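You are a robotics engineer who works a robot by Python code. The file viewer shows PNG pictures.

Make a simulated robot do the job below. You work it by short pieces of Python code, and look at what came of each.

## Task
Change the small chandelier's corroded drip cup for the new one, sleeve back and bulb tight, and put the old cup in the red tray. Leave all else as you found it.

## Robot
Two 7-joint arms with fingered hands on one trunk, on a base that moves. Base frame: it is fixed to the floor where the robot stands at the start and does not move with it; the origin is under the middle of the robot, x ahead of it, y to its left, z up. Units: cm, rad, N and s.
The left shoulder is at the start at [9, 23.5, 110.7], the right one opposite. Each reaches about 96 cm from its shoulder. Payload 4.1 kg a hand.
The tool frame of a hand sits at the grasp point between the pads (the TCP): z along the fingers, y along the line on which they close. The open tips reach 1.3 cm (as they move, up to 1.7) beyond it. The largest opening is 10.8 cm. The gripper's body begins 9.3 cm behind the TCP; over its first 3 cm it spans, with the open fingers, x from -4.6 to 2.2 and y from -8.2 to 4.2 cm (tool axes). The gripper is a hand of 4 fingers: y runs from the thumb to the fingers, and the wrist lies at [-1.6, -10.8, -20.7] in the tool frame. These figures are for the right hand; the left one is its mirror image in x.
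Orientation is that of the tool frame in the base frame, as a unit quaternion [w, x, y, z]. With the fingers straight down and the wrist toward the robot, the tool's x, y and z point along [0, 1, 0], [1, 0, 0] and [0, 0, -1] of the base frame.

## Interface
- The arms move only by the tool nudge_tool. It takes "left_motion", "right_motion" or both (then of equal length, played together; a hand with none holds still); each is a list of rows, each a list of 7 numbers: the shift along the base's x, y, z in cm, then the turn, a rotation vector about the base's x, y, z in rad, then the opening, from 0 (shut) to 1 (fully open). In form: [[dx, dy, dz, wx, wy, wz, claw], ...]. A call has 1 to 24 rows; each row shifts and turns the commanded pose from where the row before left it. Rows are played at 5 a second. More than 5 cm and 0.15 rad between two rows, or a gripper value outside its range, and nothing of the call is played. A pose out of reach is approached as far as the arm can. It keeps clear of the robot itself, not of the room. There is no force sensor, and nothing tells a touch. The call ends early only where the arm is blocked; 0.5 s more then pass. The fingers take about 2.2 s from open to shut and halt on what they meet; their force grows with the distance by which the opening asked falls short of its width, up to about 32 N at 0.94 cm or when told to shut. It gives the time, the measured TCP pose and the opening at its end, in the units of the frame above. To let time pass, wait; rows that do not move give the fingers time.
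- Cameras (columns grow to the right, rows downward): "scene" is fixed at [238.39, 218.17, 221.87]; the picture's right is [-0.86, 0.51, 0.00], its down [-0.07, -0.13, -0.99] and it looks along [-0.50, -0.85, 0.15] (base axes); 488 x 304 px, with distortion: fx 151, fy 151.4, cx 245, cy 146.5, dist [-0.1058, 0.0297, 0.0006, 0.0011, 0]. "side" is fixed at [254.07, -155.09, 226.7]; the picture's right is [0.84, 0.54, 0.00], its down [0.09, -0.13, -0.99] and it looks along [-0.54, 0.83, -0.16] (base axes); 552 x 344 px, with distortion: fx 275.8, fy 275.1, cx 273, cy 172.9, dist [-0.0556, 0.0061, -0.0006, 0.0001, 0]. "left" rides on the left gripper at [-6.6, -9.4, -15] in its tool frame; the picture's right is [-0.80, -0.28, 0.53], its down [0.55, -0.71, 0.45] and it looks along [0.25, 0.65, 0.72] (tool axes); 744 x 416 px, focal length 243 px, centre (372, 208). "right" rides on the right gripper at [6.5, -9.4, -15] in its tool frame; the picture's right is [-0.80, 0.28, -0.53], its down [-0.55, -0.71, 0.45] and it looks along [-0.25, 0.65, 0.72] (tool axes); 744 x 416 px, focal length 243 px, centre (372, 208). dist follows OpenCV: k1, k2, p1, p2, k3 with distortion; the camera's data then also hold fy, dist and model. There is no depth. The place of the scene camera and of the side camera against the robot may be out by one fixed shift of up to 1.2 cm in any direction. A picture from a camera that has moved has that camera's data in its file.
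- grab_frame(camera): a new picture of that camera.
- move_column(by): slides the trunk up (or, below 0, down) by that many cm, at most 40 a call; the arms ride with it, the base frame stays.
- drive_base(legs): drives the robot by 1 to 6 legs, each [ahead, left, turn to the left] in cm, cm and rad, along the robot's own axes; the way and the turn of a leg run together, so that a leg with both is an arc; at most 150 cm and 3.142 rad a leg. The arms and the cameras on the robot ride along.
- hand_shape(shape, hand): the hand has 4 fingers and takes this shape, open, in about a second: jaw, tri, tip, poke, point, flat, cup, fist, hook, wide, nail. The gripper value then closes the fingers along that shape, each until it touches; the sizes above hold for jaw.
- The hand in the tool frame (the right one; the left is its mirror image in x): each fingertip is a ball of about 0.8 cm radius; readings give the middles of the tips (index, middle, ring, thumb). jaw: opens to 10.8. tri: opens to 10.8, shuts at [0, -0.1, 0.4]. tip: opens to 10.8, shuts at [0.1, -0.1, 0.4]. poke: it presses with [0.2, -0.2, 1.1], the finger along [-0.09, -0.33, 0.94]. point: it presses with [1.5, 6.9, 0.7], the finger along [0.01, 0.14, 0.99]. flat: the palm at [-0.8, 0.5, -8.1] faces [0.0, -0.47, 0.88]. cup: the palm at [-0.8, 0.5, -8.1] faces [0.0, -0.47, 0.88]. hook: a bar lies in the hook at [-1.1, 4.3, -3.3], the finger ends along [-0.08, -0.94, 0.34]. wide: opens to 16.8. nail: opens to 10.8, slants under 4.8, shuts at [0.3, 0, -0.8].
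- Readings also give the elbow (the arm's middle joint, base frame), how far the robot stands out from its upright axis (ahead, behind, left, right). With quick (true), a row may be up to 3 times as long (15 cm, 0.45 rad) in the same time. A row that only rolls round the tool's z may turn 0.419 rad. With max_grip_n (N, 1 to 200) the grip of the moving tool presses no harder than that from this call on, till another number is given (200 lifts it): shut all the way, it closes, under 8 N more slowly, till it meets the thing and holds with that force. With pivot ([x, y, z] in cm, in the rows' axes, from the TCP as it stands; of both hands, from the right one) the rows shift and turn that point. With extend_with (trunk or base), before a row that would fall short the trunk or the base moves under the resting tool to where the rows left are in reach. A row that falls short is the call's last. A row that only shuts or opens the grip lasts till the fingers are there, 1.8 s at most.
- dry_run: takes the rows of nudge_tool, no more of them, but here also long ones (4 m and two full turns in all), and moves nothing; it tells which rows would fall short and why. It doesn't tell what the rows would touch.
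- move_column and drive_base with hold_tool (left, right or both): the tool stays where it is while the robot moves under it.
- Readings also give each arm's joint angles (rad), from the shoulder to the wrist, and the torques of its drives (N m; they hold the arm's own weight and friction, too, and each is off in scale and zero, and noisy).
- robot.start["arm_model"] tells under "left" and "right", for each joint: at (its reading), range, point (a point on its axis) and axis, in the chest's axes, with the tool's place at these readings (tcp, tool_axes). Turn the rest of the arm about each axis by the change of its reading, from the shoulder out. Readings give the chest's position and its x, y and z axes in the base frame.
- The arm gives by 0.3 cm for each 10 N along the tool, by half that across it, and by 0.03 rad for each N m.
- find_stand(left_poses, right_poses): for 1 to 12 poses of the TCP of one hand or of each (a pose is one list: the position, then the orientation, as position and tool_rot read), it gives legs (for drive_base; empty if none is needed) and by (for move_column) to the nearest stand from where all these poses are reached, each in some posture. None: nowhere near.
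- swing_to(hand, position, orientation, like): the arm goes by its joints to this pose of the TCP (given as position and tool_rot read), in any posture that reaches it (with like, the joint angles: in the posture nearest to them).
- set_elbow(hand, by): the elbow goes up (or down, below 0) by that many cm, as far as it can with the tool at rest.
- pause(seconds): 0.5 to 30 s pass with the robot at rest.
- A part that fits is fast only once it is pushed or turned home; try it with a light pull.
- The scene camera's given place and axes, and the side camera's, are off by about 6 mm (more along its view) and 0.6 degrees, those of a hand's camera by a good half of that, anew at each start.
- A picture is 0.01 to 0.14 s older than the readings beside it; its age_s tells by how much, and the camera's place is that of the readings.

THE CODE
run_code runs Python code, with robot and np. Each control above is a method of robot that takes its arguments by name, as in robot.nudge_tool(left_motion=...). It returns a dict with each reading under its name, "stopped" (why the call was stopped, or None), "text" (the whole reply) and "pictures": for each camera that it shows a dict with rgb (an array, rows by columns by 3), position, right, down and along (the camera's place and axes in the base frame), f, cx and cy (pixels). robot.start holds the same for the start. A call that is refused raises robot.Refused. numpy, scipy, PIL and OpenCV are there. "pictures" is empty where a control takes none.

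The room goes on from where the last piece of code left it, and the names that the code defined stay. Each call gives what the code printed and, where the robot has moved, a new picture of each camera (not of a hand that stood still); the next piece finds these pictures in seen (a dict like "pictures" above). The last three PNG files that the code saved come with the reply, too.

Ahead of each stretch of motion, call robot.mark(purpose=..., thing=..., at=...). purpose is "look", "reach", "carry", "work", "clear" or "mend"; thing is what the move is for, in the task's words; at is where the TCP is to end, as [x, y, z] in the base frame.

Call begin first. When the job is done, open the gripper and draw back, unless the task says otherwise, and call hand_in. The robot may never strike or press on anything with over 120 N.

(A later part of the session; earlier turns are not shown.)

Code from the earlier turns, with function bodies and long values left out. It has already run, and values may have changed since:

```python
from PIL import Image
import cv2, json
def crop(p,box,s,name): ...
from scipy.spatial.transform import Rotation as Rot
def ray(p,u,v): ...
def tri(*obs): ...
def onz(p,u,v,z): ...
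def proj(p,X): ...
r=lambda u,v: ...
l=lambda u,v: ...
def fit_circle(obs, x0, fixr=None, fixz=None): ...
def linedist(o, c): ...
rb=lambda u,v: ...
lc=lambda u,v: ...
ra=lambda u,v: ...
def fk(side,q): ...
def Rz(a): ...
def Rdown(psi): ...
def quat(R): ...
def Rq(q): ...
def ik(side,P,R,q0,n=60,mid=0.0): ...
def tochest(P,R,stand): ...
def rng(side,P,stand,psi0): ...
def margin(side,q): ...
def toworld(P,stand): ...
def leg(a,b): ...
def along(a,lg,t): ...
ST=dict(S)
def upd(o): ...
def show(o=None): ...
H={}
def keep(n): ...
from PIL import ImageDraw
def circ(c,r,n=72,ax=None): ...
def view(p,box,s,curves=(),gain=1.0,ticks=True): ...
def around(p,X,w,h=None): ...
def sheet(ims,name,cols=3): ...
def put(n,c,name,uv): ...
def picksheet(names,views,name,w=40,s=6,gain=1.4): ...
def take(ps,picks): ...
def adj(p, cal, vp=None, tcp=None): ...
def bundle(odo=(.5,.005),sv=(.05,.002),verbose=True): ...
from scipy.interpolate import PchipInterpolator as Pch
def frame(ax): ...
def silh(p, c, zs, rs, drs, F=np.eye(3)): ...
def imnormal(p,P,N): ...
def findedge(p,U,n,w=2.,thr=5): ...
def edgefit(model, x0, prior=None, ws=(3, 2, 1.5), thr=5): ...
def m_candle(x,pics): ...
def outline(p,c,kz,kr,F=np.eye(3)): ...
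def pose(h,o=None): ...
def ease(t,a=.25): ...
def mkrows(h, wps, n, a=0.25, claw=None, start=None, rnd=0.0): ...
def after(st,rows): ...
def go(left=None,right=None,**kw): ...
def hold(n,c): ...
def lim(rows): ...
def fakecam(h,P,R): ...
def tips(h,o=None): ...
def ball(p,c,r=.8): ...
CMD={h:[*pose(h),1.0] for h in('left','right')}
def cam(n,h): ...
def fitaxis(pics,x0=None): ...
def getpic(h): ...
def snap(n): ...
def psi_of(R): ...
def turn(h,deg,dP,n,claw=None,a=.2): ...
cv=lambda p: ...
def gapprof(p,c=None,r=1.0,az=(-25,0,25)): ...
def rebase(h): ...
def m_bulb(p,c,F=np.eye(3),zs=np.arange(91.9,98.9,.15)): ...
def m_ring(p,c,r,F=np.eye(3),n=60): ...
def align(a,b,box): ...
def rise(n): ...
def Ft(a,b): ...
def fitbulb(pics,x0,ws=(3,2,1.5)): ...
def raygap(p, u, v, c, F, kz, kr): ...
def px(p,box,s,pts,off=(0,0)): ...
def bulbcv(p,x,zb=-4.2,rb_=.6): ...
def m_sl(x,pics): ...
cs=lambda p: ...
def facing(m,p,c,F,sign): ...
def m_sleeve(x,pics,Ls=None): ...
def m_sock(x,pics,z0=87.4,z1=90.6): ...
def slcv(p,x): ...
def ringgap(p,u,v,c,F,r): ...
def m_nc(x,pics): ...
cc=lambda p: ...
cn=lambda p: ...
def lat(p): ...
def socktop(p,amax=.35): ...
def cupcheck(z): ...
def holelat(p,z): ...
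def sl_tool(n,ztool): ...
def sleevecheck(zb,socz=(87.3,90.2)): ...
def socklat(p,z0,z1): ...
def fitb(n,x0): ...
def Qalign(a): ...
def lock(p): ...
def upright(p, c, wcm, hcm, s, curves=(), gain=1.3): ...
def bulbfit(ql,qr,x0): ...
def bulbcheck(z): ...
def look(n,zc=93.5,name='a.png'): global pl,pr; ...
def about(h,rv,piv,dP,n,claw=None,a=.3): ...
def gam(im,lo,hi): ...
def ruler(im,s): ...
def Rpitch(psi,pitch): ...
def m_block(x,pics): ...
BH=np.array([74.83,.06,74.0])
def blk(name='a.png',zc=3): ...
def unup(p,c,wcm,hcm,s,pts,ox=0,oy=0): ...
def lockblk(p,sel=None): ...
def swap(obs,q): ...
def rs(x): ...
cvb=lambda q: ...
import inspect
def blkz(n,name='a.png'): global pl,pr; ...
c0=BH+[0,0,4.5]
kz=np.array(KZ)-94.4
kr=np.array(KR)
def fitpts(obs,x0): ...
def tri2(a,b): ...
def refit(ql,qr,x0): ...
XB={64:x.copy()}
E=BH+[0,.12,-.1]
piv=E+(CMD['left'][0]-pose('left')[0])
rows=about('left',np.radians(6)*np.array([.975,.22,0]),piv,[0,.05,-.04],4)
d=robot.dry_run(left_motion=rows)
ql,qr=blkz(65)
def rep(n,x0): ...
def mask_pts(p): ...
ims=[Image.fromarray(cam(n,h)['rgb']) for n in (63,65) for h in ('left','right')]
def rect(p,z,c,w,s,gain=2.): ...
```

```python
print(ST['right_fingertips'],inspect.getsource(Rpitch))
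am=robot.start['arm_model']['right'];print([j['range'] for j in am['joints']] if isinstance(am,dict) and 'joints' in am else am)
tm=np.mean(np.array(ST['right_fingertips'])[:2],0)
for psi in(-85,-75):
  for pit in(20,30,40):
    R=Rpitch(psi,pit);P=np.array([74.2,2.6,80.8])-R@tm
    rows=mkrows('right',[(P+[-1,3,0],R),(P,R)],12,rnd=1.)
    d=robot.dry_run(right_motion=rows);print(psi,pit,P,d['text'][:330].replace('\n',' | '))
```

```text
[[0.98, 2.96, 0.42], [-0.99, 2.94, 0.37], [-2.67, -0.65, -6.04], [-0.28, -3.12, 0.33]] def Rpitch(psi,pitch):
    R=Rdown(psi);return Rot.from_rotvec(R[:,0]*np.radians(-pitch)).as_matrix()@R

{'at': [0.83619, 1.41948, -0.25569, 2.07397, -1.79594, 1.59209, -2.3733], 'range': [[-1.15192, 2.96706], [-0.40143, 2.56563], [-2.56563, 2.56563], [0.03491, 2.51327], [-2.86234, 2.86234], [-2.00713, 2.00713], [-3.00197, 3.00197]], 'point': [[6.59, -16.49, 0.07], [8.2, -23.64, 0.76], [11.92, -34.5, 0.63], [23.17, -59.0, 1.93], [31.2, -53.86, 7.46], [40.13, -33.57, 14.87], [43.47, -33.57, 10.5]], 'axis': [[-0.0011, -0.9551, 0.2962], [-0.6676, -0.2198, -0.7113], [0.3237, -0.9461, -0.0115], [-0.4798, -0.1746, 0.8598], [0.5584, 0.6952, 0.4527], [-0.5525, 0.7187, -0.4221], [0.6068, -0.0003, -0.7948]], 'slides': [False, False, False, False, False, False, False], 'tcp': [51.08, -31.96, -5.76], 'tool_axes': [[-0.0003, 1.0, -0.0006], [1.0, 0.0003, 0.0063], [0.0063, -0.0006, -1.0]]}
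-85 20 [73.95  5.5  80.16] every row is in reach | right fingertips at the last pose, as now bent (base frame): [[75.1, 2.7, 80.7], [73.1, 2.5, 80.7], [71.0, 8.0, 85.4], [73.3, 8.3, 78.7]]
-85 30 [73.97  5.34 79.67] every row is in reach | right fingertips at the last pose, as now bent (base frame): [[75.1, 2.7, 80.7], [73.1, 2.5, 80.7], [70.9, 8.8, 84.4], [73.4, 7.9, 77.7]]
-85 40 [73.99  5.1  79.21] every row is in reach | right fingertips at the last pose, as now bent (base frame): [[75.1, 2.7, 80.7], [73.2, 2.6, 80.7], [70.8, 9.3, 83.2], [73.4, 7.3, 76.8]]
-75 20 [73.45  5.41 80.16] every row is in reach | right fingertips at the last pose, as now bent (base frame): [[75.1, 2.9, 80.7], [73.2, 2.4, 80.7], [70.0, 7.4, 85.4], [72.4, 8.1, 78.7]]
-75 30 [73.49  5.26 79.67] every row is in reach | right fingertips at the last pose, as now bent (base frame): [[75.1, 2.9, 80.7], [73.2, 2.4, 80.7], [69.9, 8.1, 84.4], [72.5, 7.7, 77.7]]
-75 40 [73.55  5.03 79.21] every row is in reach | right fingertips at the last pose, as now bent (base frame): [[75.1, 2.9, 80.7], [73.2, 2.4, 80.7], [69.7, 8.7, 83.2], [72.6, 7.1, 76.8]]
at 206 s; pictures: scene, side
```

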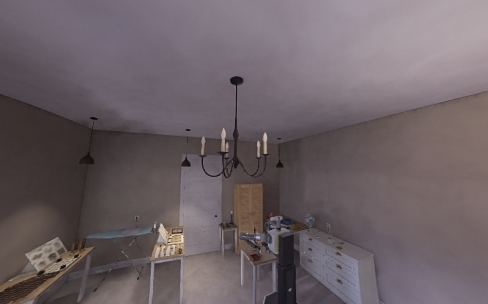

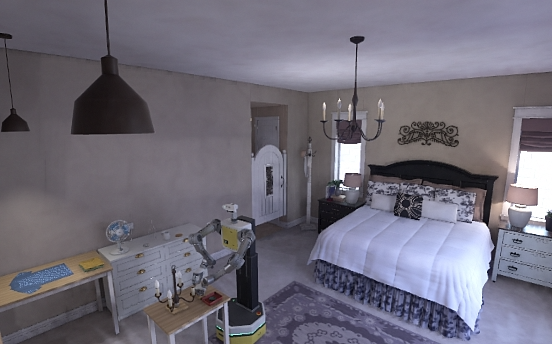

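```python
RG=Rpitch(-80,30)
P=np.array([73.75,4.4,80.6])-RG@tm
rows=mkrows('right',[(P+[-2.5,1.6,0],RG),(P,RG)],10,rnd=1.)
print(P,lim(rows));d=robot.dry_run(right_motion=rows);print(d['text'][:300])
robot.mark(purpose='mend',thing='bulb',at=[float(v) for v in P])
go(None,rows)
print(tips('right'))
ql,qr=blkz(66);rep(66,XB[65])
```

```text
[73.28  7.11 79.47] (np.float64(1.61), np.float64(0.034))
every row is in reach
right fingertips at the last pose, as now bent (base frame): [[74.7, 4.6, 80.5], [72.7, 4.3, 80.5], [69.9, 10.3, 84.2], [72.5, 9.6, 77.5]]
right meas-cmd [-0.04  0.01 -0.12] [ 0.12 -0.1  -0.23]
t 209.4 stopped None
  left [74.98, 0.27, 75.67] psi -161.4 z [-0.102, 0.215, -0.971] w 1.95 q [1.271, 0.745, -1.951, 1.813, 1.026, -0.159, 0.543]
  right [73.24, 7.12, 79.35] psi -80.3 z [0.086, -0.491, -0.867] w 4.45 q [1.655, -0.059, -2.349, 2.063, -2.869, 1.772, -0.363]
[[74.67  4.55 80.46]
 [72.73  4.26 80.49]
 [69.99 10.19 84.26]
 [72.54  9.58 77.51]]
[ 0.08 74.05] 0.4017692608531621 [ 0.04 74.17] 0.2583384692793464
66 [74.43  0.83 77.78] lean [-6.1 20.1] end [ 0.03 -0.7  -0.24] e 0.31 167 | tool belly [-1.18  0.4  -1.87] axis [-0.57  0.01 -0.82]
at 210 s; pictures: scene, right, side, a.png, b.png
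```

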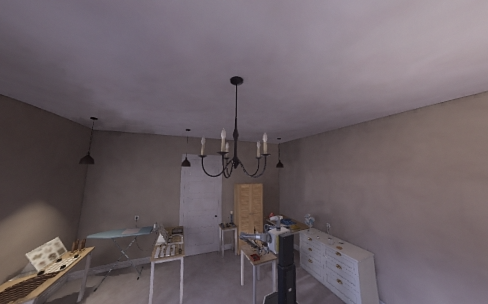

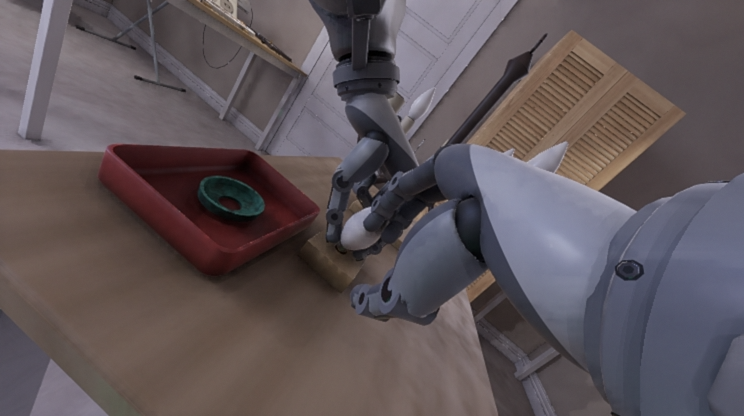

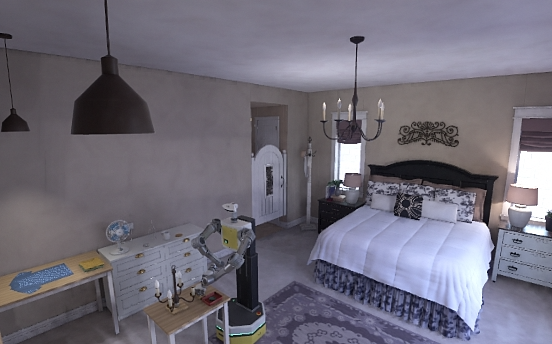

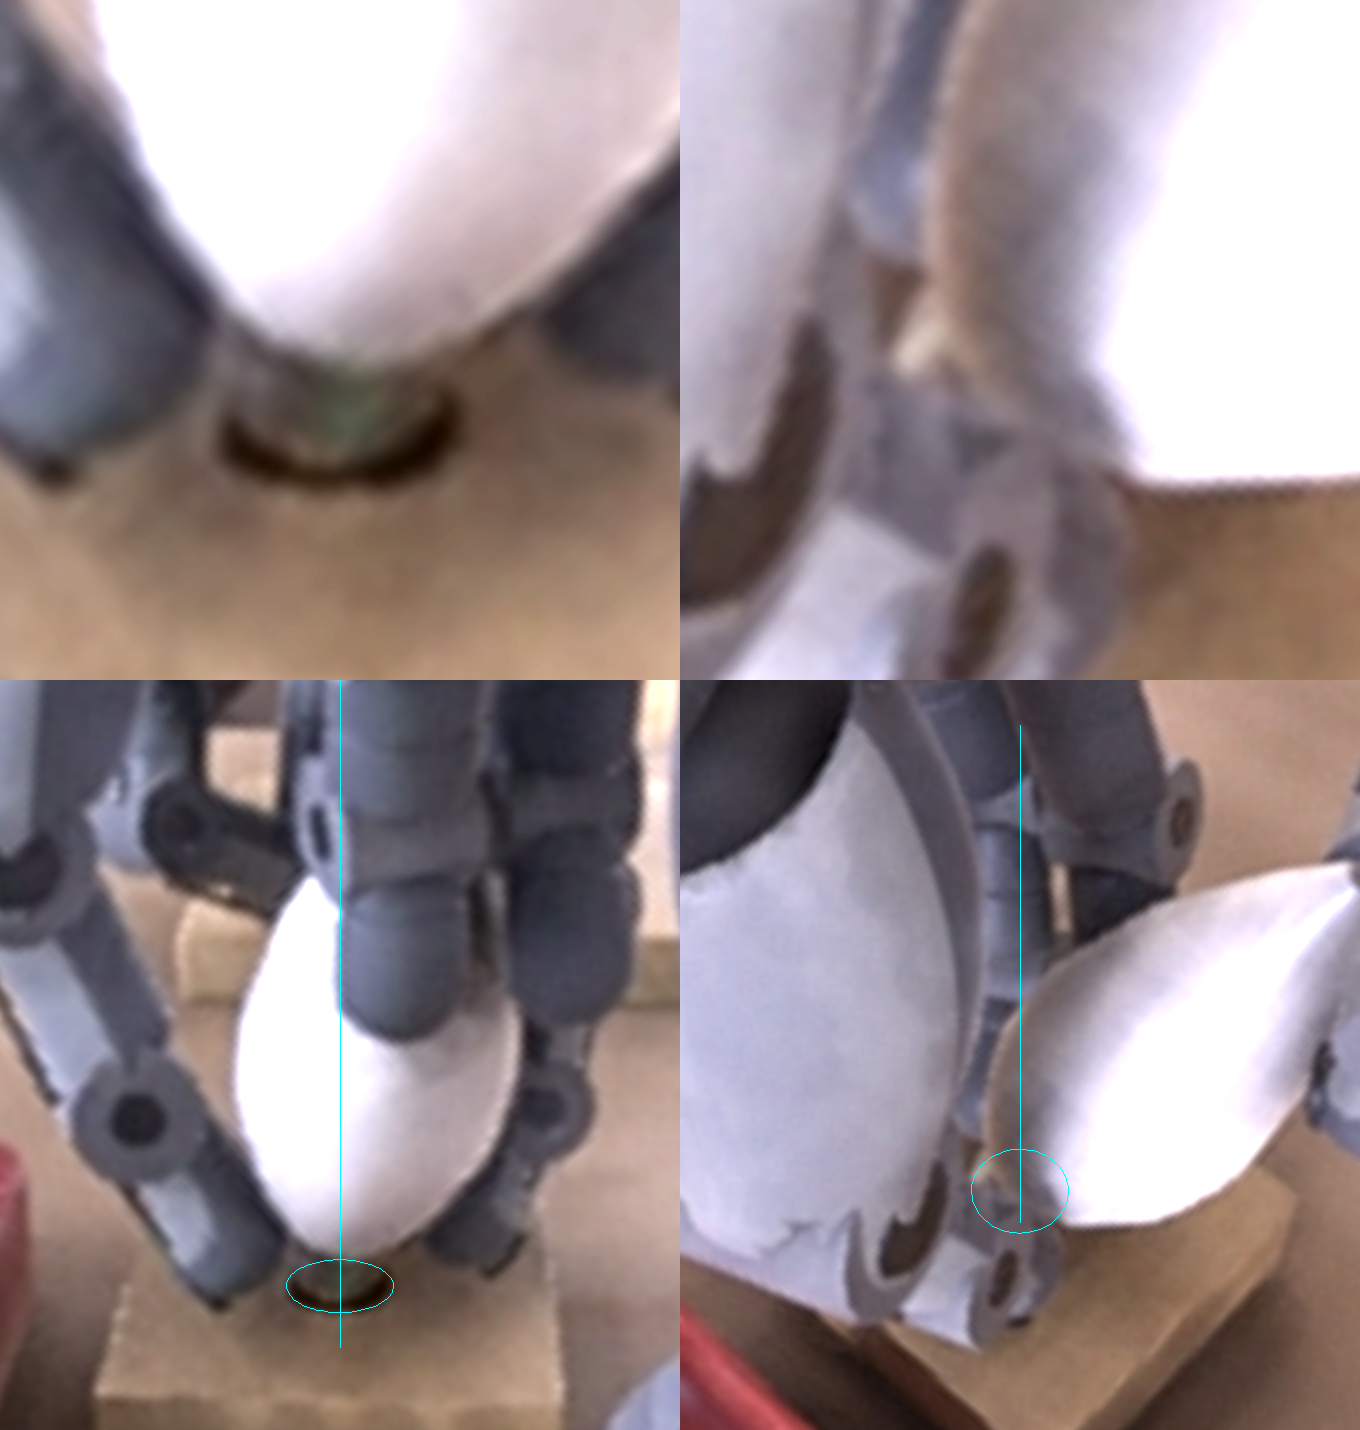

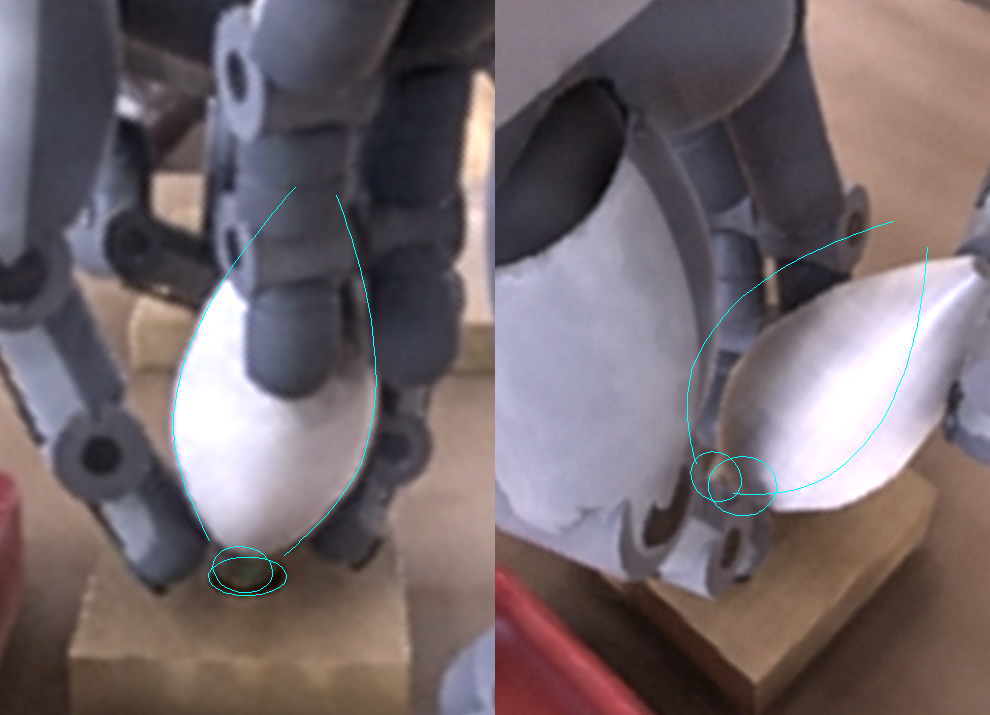

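```python
c1=BH+[0,1.5,4]
sheet([upright(q,c1,10,11,68,[],1.4) for q in (qr,ql)],'a.png',2)
print(ST['left_fingertips'],tips('left')-BH,ST['left_joint torques'],ST['chest_position'] if 'chest_position' in ST else [k for k in ST if 'chest' in k])
print(H[65]['st'].get('chest_position'))
```

```text
[[-0.96, 1.71, 0.43], [0.97, 1.38, 0.26], [2.71, -0.55, -7.11], [0.02, -1.43, 0.23]] [[-1.8   0.64  1.53]
 [-0.89 -1.07  1.23]
 [ 2.21 -3.65  7.92]
 [ 1.49  0.7   1.4 ]] [17.08, 6.13, 3.96, 2.2, -0.39, 0.01, 0.13] ['chest position', 'chest axes']
None
at 210 s; pictures: a.png
```

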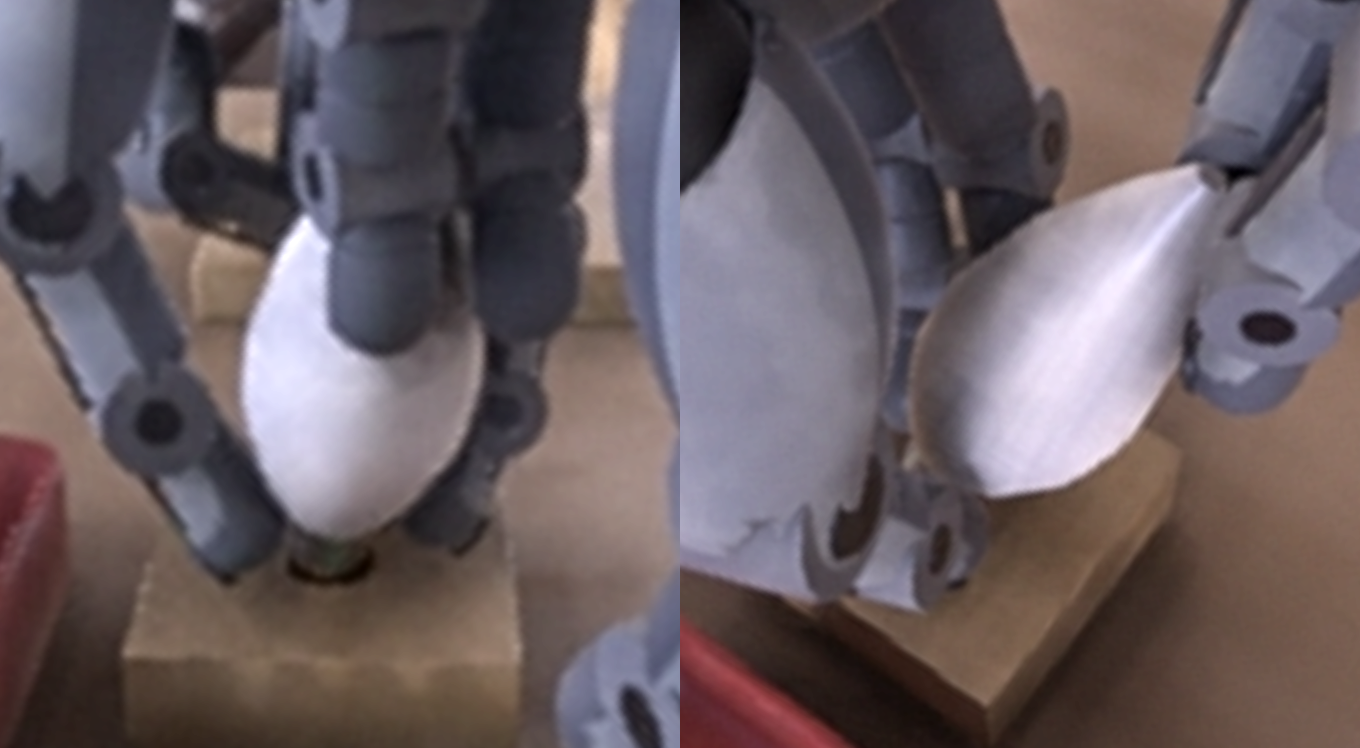

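```python
obsR=unup(qr,c1,10,11,68,[(241,375),(250,310),(275,250),(300,215),(250,450),(272,495),(298,528),(340,541),(400,517),(450,462),(480,400),(485,360)])
obsL=unup(ql,c1,10,11,68,[(912,385),(925,310),(975,255),(1060,205),(1140,178),(1190,165),(1220,215),(1200,290),(1172,370),(1135,440),(1080,480),(1000,496),(925,445)],ox=680)
x,f=fitpts(obsR+obsL,[74.3,1.7,77.8,-.1,.5]);print(x,f)
def refit2(ql,qr,x0):
    RT=tips('right')
    def m(x):
        c=np.array(x[:3]);F=Ft(x[3],x[4]);out=[]
        out.append(m_bulb(ql,c,F,np.arange(91.7,98.6,.1)))
        p_,P,N,ok=m_bulb(qr,c,F,np.arange(91.6,96.3,.1));n=np.cross([0,0,1],c-qr['position']);side=(P-c)@n
        out.append((p_,P,N,ok&((side>0)|((P-c)@F[:,2]<0))));return out
    return edgefit(m,x0,ws=(3,2,1.5,1.2),thr=4)
def rep(n,x0):
    y,e,k=refit2(ql,qr,x0);y,e,k=refit2(ql,qr,y);XB[n]=y;F=Ft(y[3],y[4]);A=F[:,2];P,R=pose('left',H[n]['st']);end=y[:3]-4.3*A
    print(n,y[:3],'lean',np.degrees(np.arctan(y[3:])).round(1),'end',(end-BH),'e',round(e,2),k,'| tool belly',R.T@(y[:3]-P),'axis',R.T@A)
    for t in tips('right',H[n]['st'])[:2]:
        h=(t-y[:3])@A;print('  guard h %.2f gap %.2f'%(h,np.linalg.norm(t-y[:3]-h*A)-Pch(kz,kr)(h)))
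    sheet([upright(q,c1,10,11,68,outline(q,y[:3],kz,kr,F)+[circ(end,.6,36,F),circ(BH,.75)],1.6) for q in (qr,ql)],'b.png',2)
rep(66,x)
print(ST['chest position'],H[65]['st']['chest position'])
```

```text
[74.55  1.72 78.09 -0.05  0.44] [-0.02 -0.   -0.01 -0.09  0.04  0.04 -0.04 -0.22 -0.09 -0.05  0.03  0.03 -0.04  0.04 -0.01 -0.03 -0.03  0.01 -0.02 -0.09 -0.07  0.06  0.03  0.07 -0.11]
66 [74.51  1.65 77.92] lean [-3.3 23.9] end [-0.09 -0.15 -0.01] e 0.27 178 | tool belly [-1.95  0.07 -1.84] axis [-0.61 -0.05 -0.79]
  guard h 3.49 gap 0.80
  guard h 3.50 gap 1.23
[76.27, 52.88, 122.42] [76.14, 52.76, 121.87]
at 210 s; pictures: b.png
```

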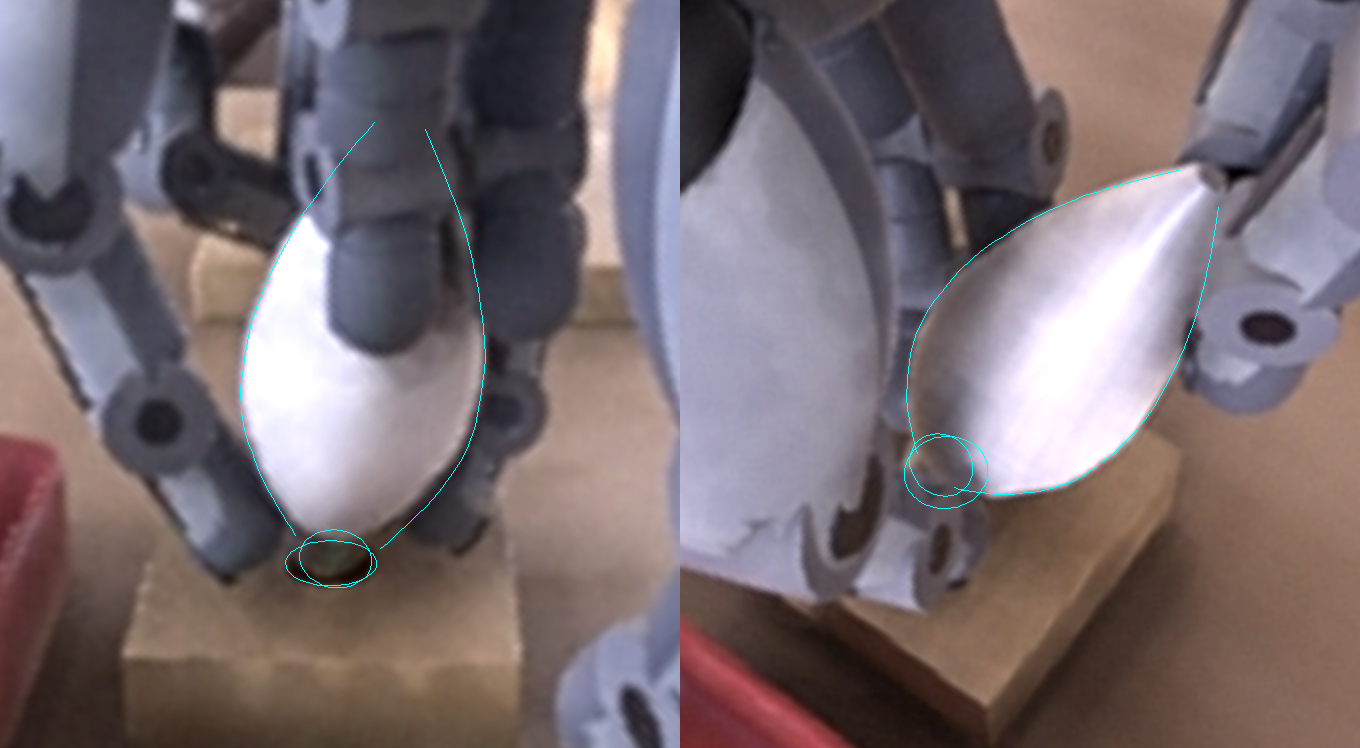

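```python
Rl=Rot.from_rotvec(np.radians(-9)*np.array([.968,.25,0])).as_matrix()@CMD['left'][1]
Pl=np.array([75.13,.25,75.55]);Pr=CMD['right'][0]+[.69,-1.5,-.85]
print(Rl[:,2],Pr)
L=mkrows('left',[(Pl,Rl)],9);Rr=mkrows('right',[(Pr,CMD['right'][1])],9)
d=robot.dry_run(left_motion=L,right_motion=Rr);print(d['text'][:500])
robot.mark(purpose='mend',thing='bulb',at=[float(v) for v in Pr])
go(L,Rr)
print(tips('left')-BH,ST['left_fingertips'],ST['left_joint torques']);print(tips('right'))
ql,qr=blkz(67);rep(67,[74.75,.5,78.3,-.02,.1])
```

```text
[-0.06  0.07 -1.  ] [73.97  5.61 78.62]
every row is in reach
left fingertips at the last pose, as now bent (base frame): [[73.2, 0.5, 75.3], [74.1, -1.4, 75.2], [76.8, -2.9, 82.4], [76.5, 0.5, 75.3]]
right fingertips at the last pose, as now bent (base frame): [[75.3, 3.1, 79.6], [73.4, 2.8, 79.6], [70.6, 8.8, 83.3], [73.1, 8.1, 76.7]]
left meas-cmd [ 0.   -0.22 -0.03] [ 0.17 -0.02 -0.12]
right meas-cmd [-0.2   0.15 -0.16] [ 0.12 -0.1  -0.23]
t 211.7 stopped None
  left [75.13, 0.03, 75.52] psi -161.9 z [-0.059, 0.075, -0.995] w 1.86 q [1.101, 0.782, -1.761, 1.869, 0.712, -0.377, 0.621]
  right [73.77, 5.76, 78.46] psi -80.3 z [0.086, -0.491, -0.867] w 4.45 q [1.656, -0.066, -2.358, 2.005, -2.869, 1.717, -0.365]
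[[-1.64  0.38  1.23]
 [-0.73 -1.36  1.22]
 [ 2.07 -2.96  8.34]
 [ 1.65  0.41  1.24]] [[-0.96, 1.71, 0.43], [0.97, 1.38, 0.26], [2.71, -0.55, -7.11], [0.02, -1.43, 0.23]] [18.65, 6.46, 8.03, 3.57, -0.78, 0.72, 0.35]
[[75.2   3.19 79.57]
 [73.26  2.9  79.6 ]
 [70.52  8.83 83.37]
 [73.07  8.22 76.62]]
[ 0.03 73.72] 0.34244511522511956 [ 0.14 74.13] 0.3193640328885658
67 [74.7   0.43 78.23] lean [-1.5  5.9] end [-0.02 -0.08 -0.05] e 0.23 136 | tool belly [-0.75  0.38 -2.64] axis [-0.19  0.03 -0.98]
  guard h 1.61 gap 1.15
  guard h 1.66 gap 1.21
at 212 s; pictures: scene, right, left, side, a.png, b.png
```

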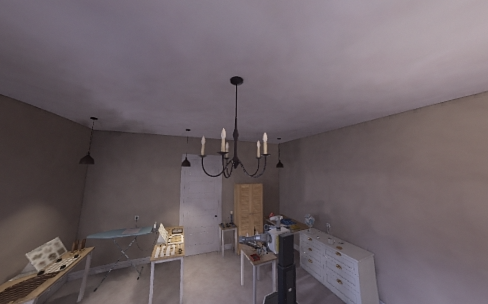

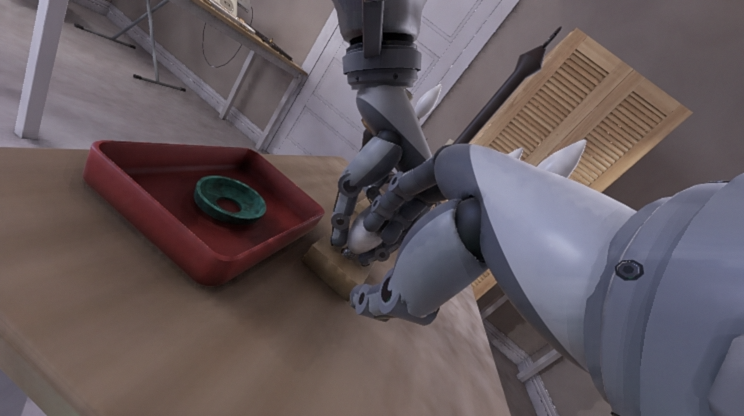

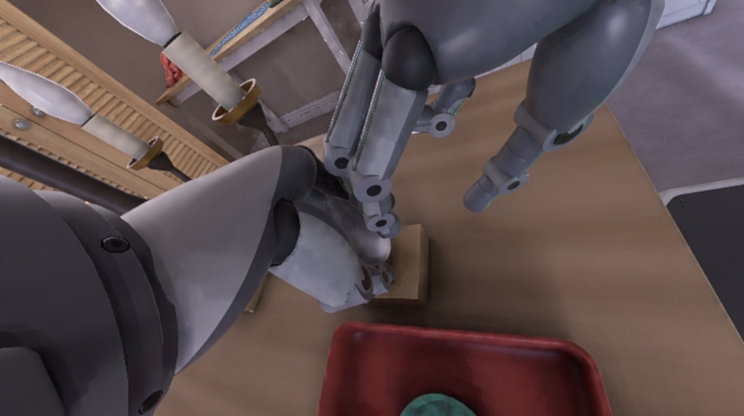

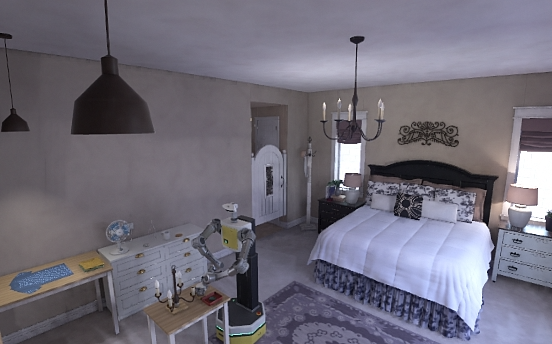

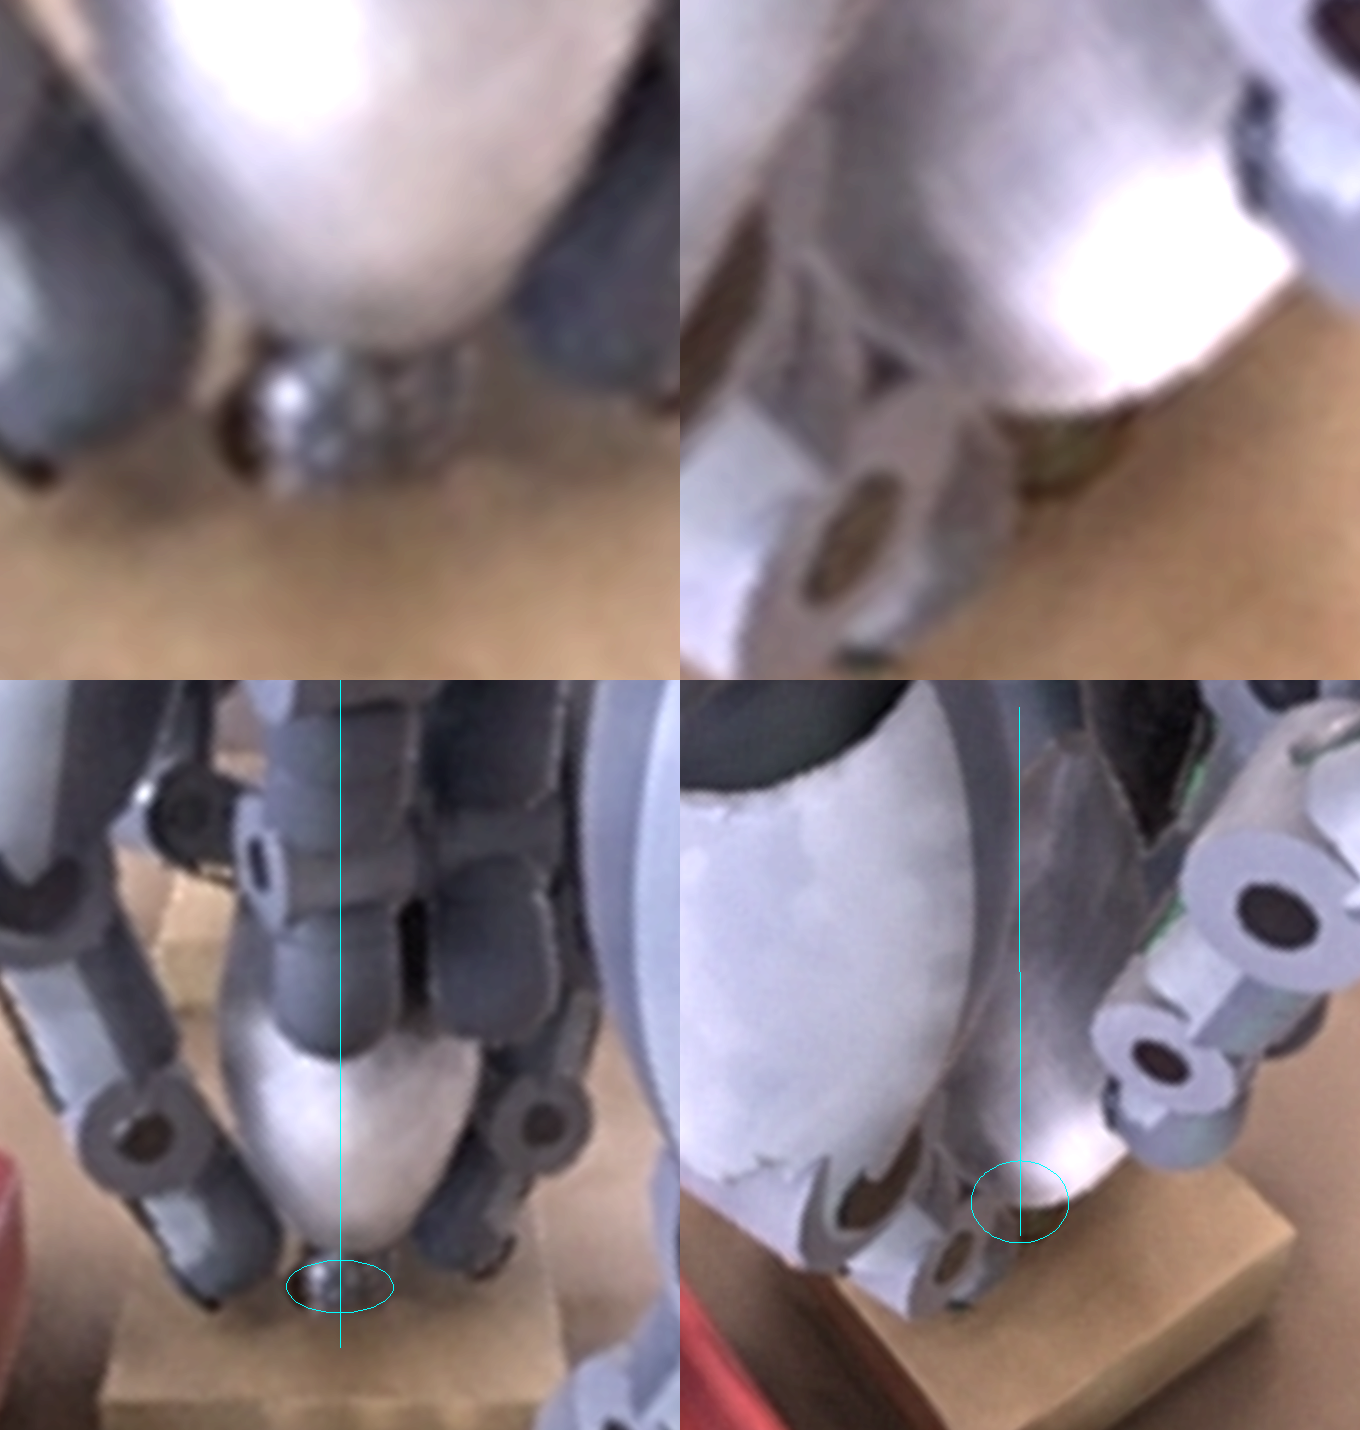

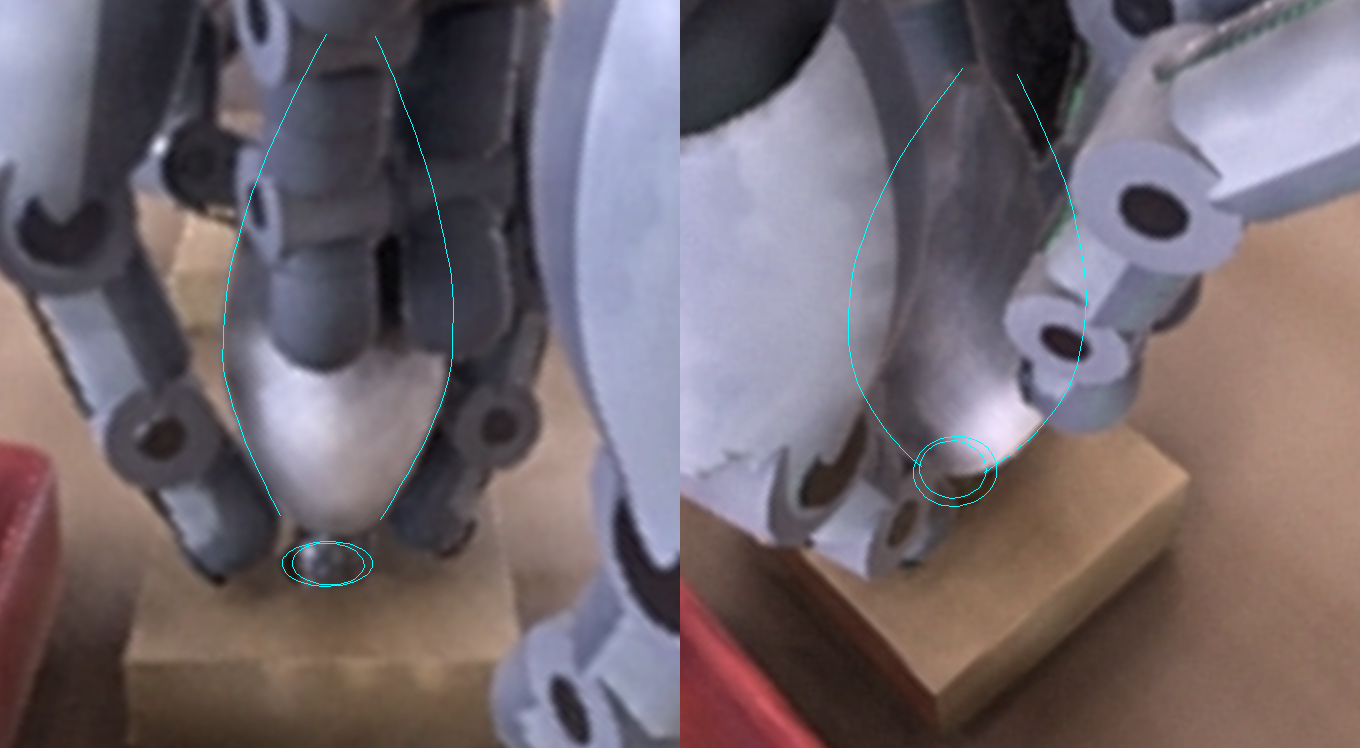

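```python
robot.mark(purpose='mend',thing='bulb',at=[float(v) for v in CMD['left'][0]])
go(hold(1,.255))
print(tips('left')-BH,ST['left_fingertips'])
ql,qr=blkz(68);rep(68,XB[67]-[0,0,.5,0,0])
```

```text
left meas-cmd [-0.02 -0.22 -0.01] [0.08 0.04 0.04]
t 212.6 stopped None
  left [75.11, 0.03, 75.54] psi -161.7 z [-0.06, 0.073, -0.995] w 2.72 q [1.101, 0.782, -1.761, 1.869, 0.712, -0.377, 0.621]
  right [73.77, 5.76, 78.47] psi -80.3 z [0.086, -0.491, -0.867] w 4.45 q [1.656, -0.066, -2.358, 2.005, -2.869, 1.717, -0.365]
[[-2.08  0.29  1.3 ]
 [-1.36 -1.58  1.07]
 [ 2.09 -2.72  7.27]
 [ 2.46  0.49  1.18]] [[-1.01, 2.13, 0.4], [1.0, 2.03, 0.45], [2.6, -0.68, -6.01], [0.21, -2.25, 0.26]]
[-0.11 74.01] 0.4827794391578972 [ 0.13 74.12] 0.29050179522199193
68 [74.68  0.41 77.81] lean [-3.7  3.4] end [ 0.12  0.1  -0.47] e 0.39 118 | tool belly [-0.7   0.37 -2.21] axis [-0.16  0.08 -0.98]
  guard h 1.90 gap 1.31
  guard h 2.03 gap 1.31
at 213 s; pictures: scene, left, side, a.png, b.png
```

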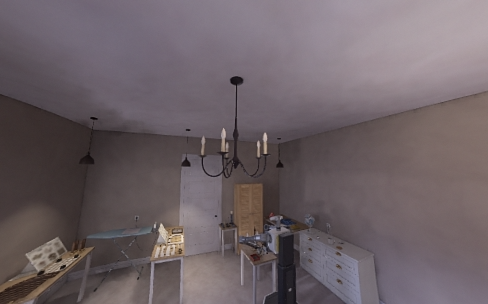

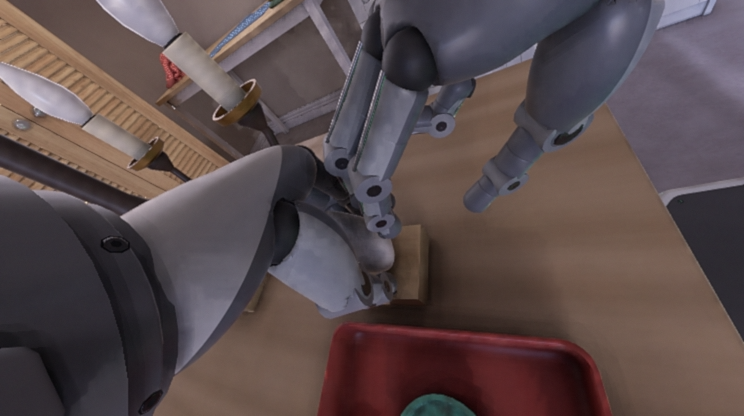

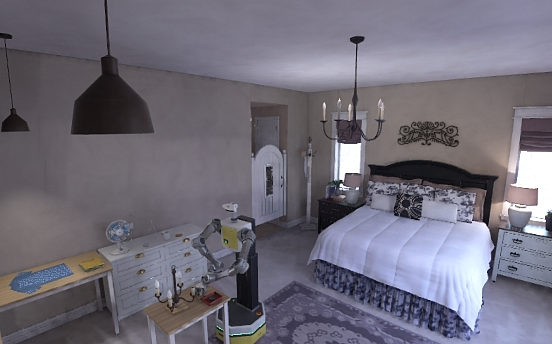

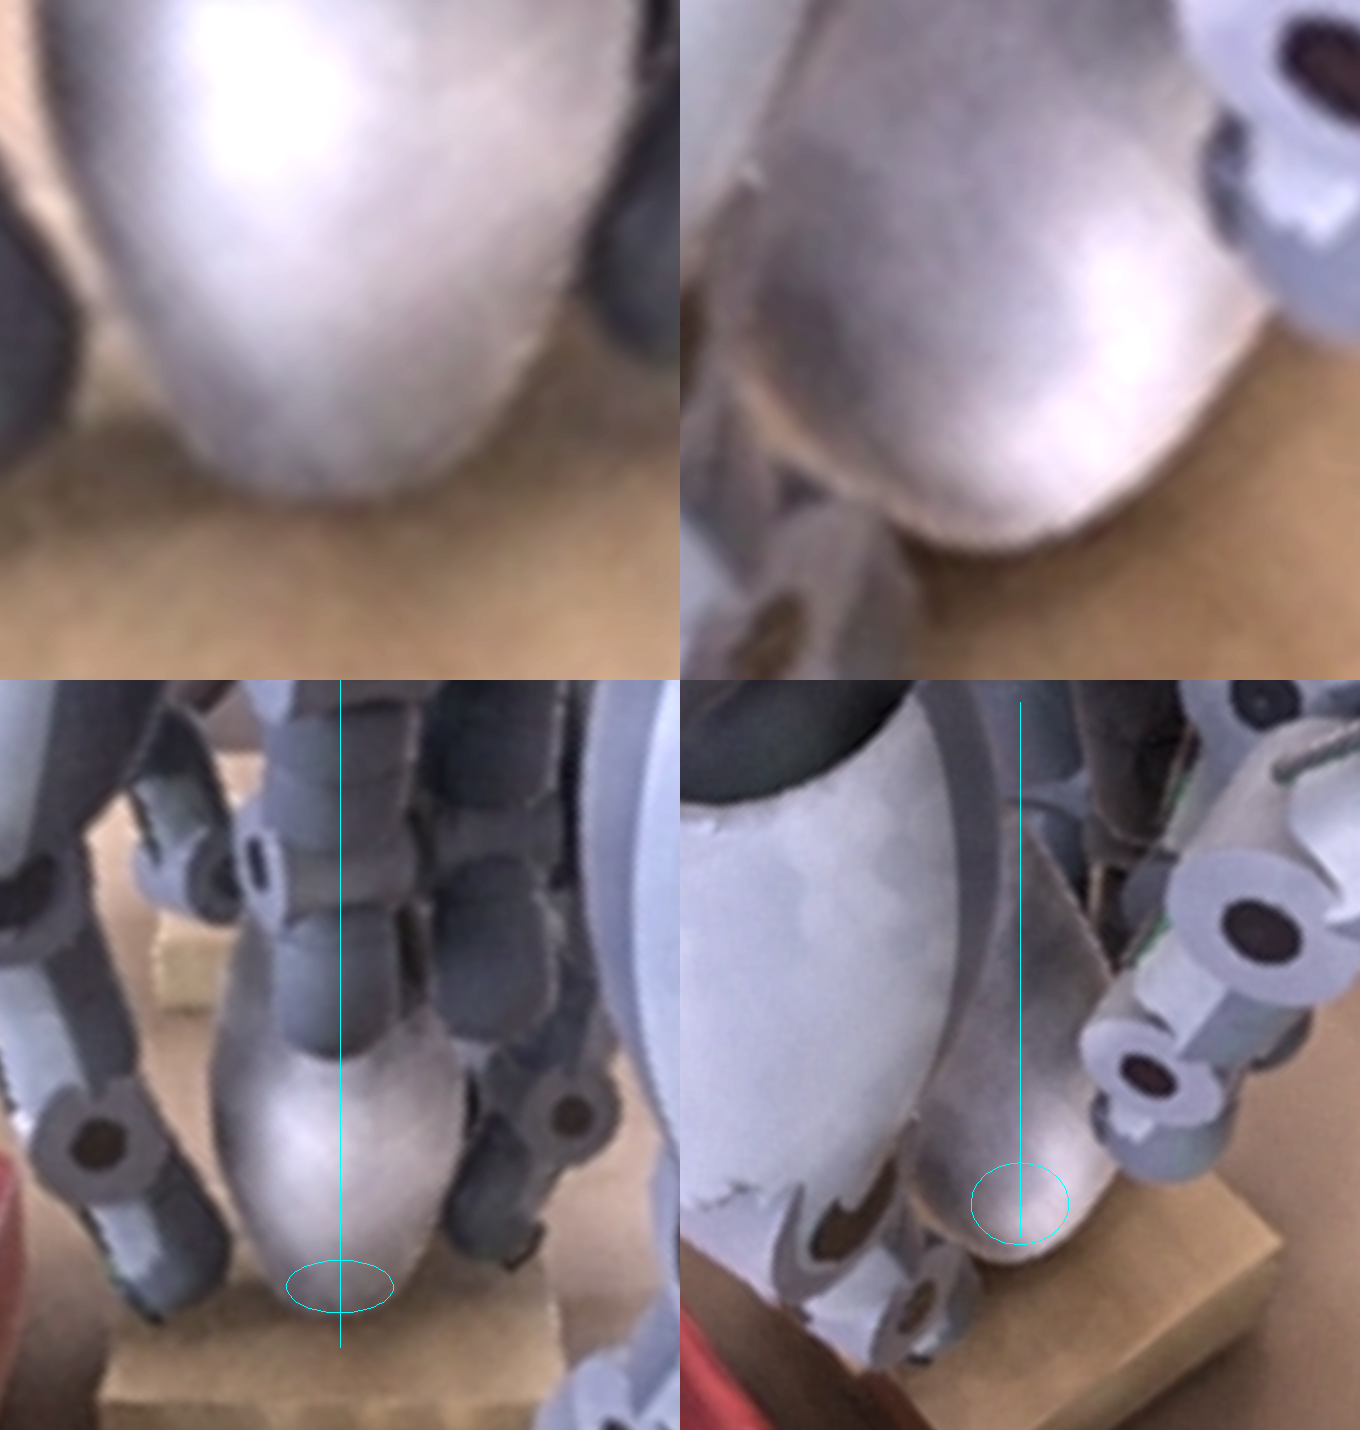

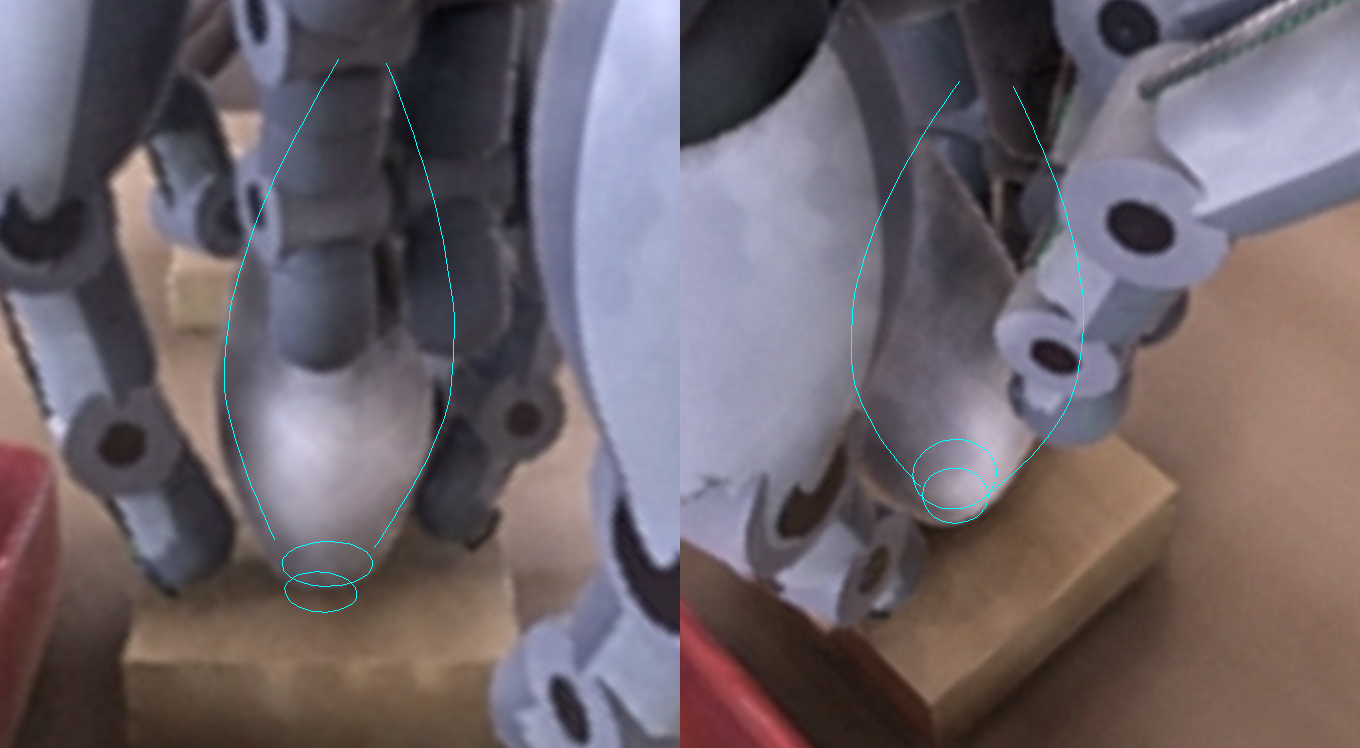

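```python
Pl=np.array([74.85,.2,78.1]);Pr=np.array([74.5,11,85.])
L=hold(2,.47);L[0][2]=.02;L[1][2]=.08
L+=mkrows('left',[(Pl,Rdown(-162))],7,start=after(CMD['left'],L),claw=.47)
Rr=mkrows('right',[(CMD['right'][0]+[0,3,1.2],CMD['right'][1]),(Pr,Rpitch(-85,18))],9,rnd=1.2)
d=robot.dry_run(left_motion=L,right_motion=Rr);print(d['text'][:500],lim(L),lim(Rr))
robot.mark(purpose='reach',thing='bulb',at=[float(v) for v in Pl])
go(L,Rr)
print(tips('left')-BH,ST['left_fingertips'])
pl,pr=snap(69);ql,_,_=lockblk(pl);qr,_,_=lockblk(pr)
c1=BH+[0,0,4]
rep(69,[74.83,.06,77.15,0,0])
```

```text
every row is in reach
left fingertips at the last pose, as now bent (base frame): [[72.5, 0.3, 77.7], [73.1, -1.6, 77.7], [76.3, -2.3, 84.1], [77.0, 0.6, 77.8]]
right fingertips at the last pose, as now bent (base frame): [[75.7, 8.2, 85.4], [73.7, 8.0, 85.4], [71.5, 13.3, 90.3], [73.9, 13.9, 83.6]] (np.float64(0.47), np.float64(0.018)) (np.float64(1.33), np.float64(0.053))
left meas-cmd [-0.06 -0.07 -0.11] [ 0.19 -0.13  0.23]
right meas-cmd [-0.06  0.17 -0.15] [0.26 0.03 0.22]
t 214.9 stopped None
  left [74.79, 0.13, 77.99] psi -161.8 z [0.002, 0.003, -1.0] w 5.12 q [1.117, 0.792, -1.726, 1.951, 0.628, -0.525, 0.675]
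  right [74.44, 11.17, 84.85] psi -84.8 z [0.028, -0.303, -0.952] w 4.45 q [1.765, 0.084, -2.084, 2.215, -2.616, 1.66, -0.497]
[[-3.44 -0.01  3.56]
 [-2.83 -1.87  3.58]
 [ 1.41 -2.21 10.  ]
 [ 3.23  0.8   3.7 ]] [[-0.99, 3.25, 0.42], [0.97, 3.26, 0.4], [2.6, -0.68, -6.01], [0.33, -3.33, 0.3]]
69 [74.78 -0.18 76.8 ] lean [-1.2  0.7] end [ 0.04 -0.3  -1.5 ] e 0.14 205 | tool belly [0.3  0.11 1.19] axis [-0.02  0.01 -1.  ]
  guard h 8.64 gap 10.46
  guard h 8.72 gap 10.34
at 215 s; pictures: scene, right, left, side, b.png
```

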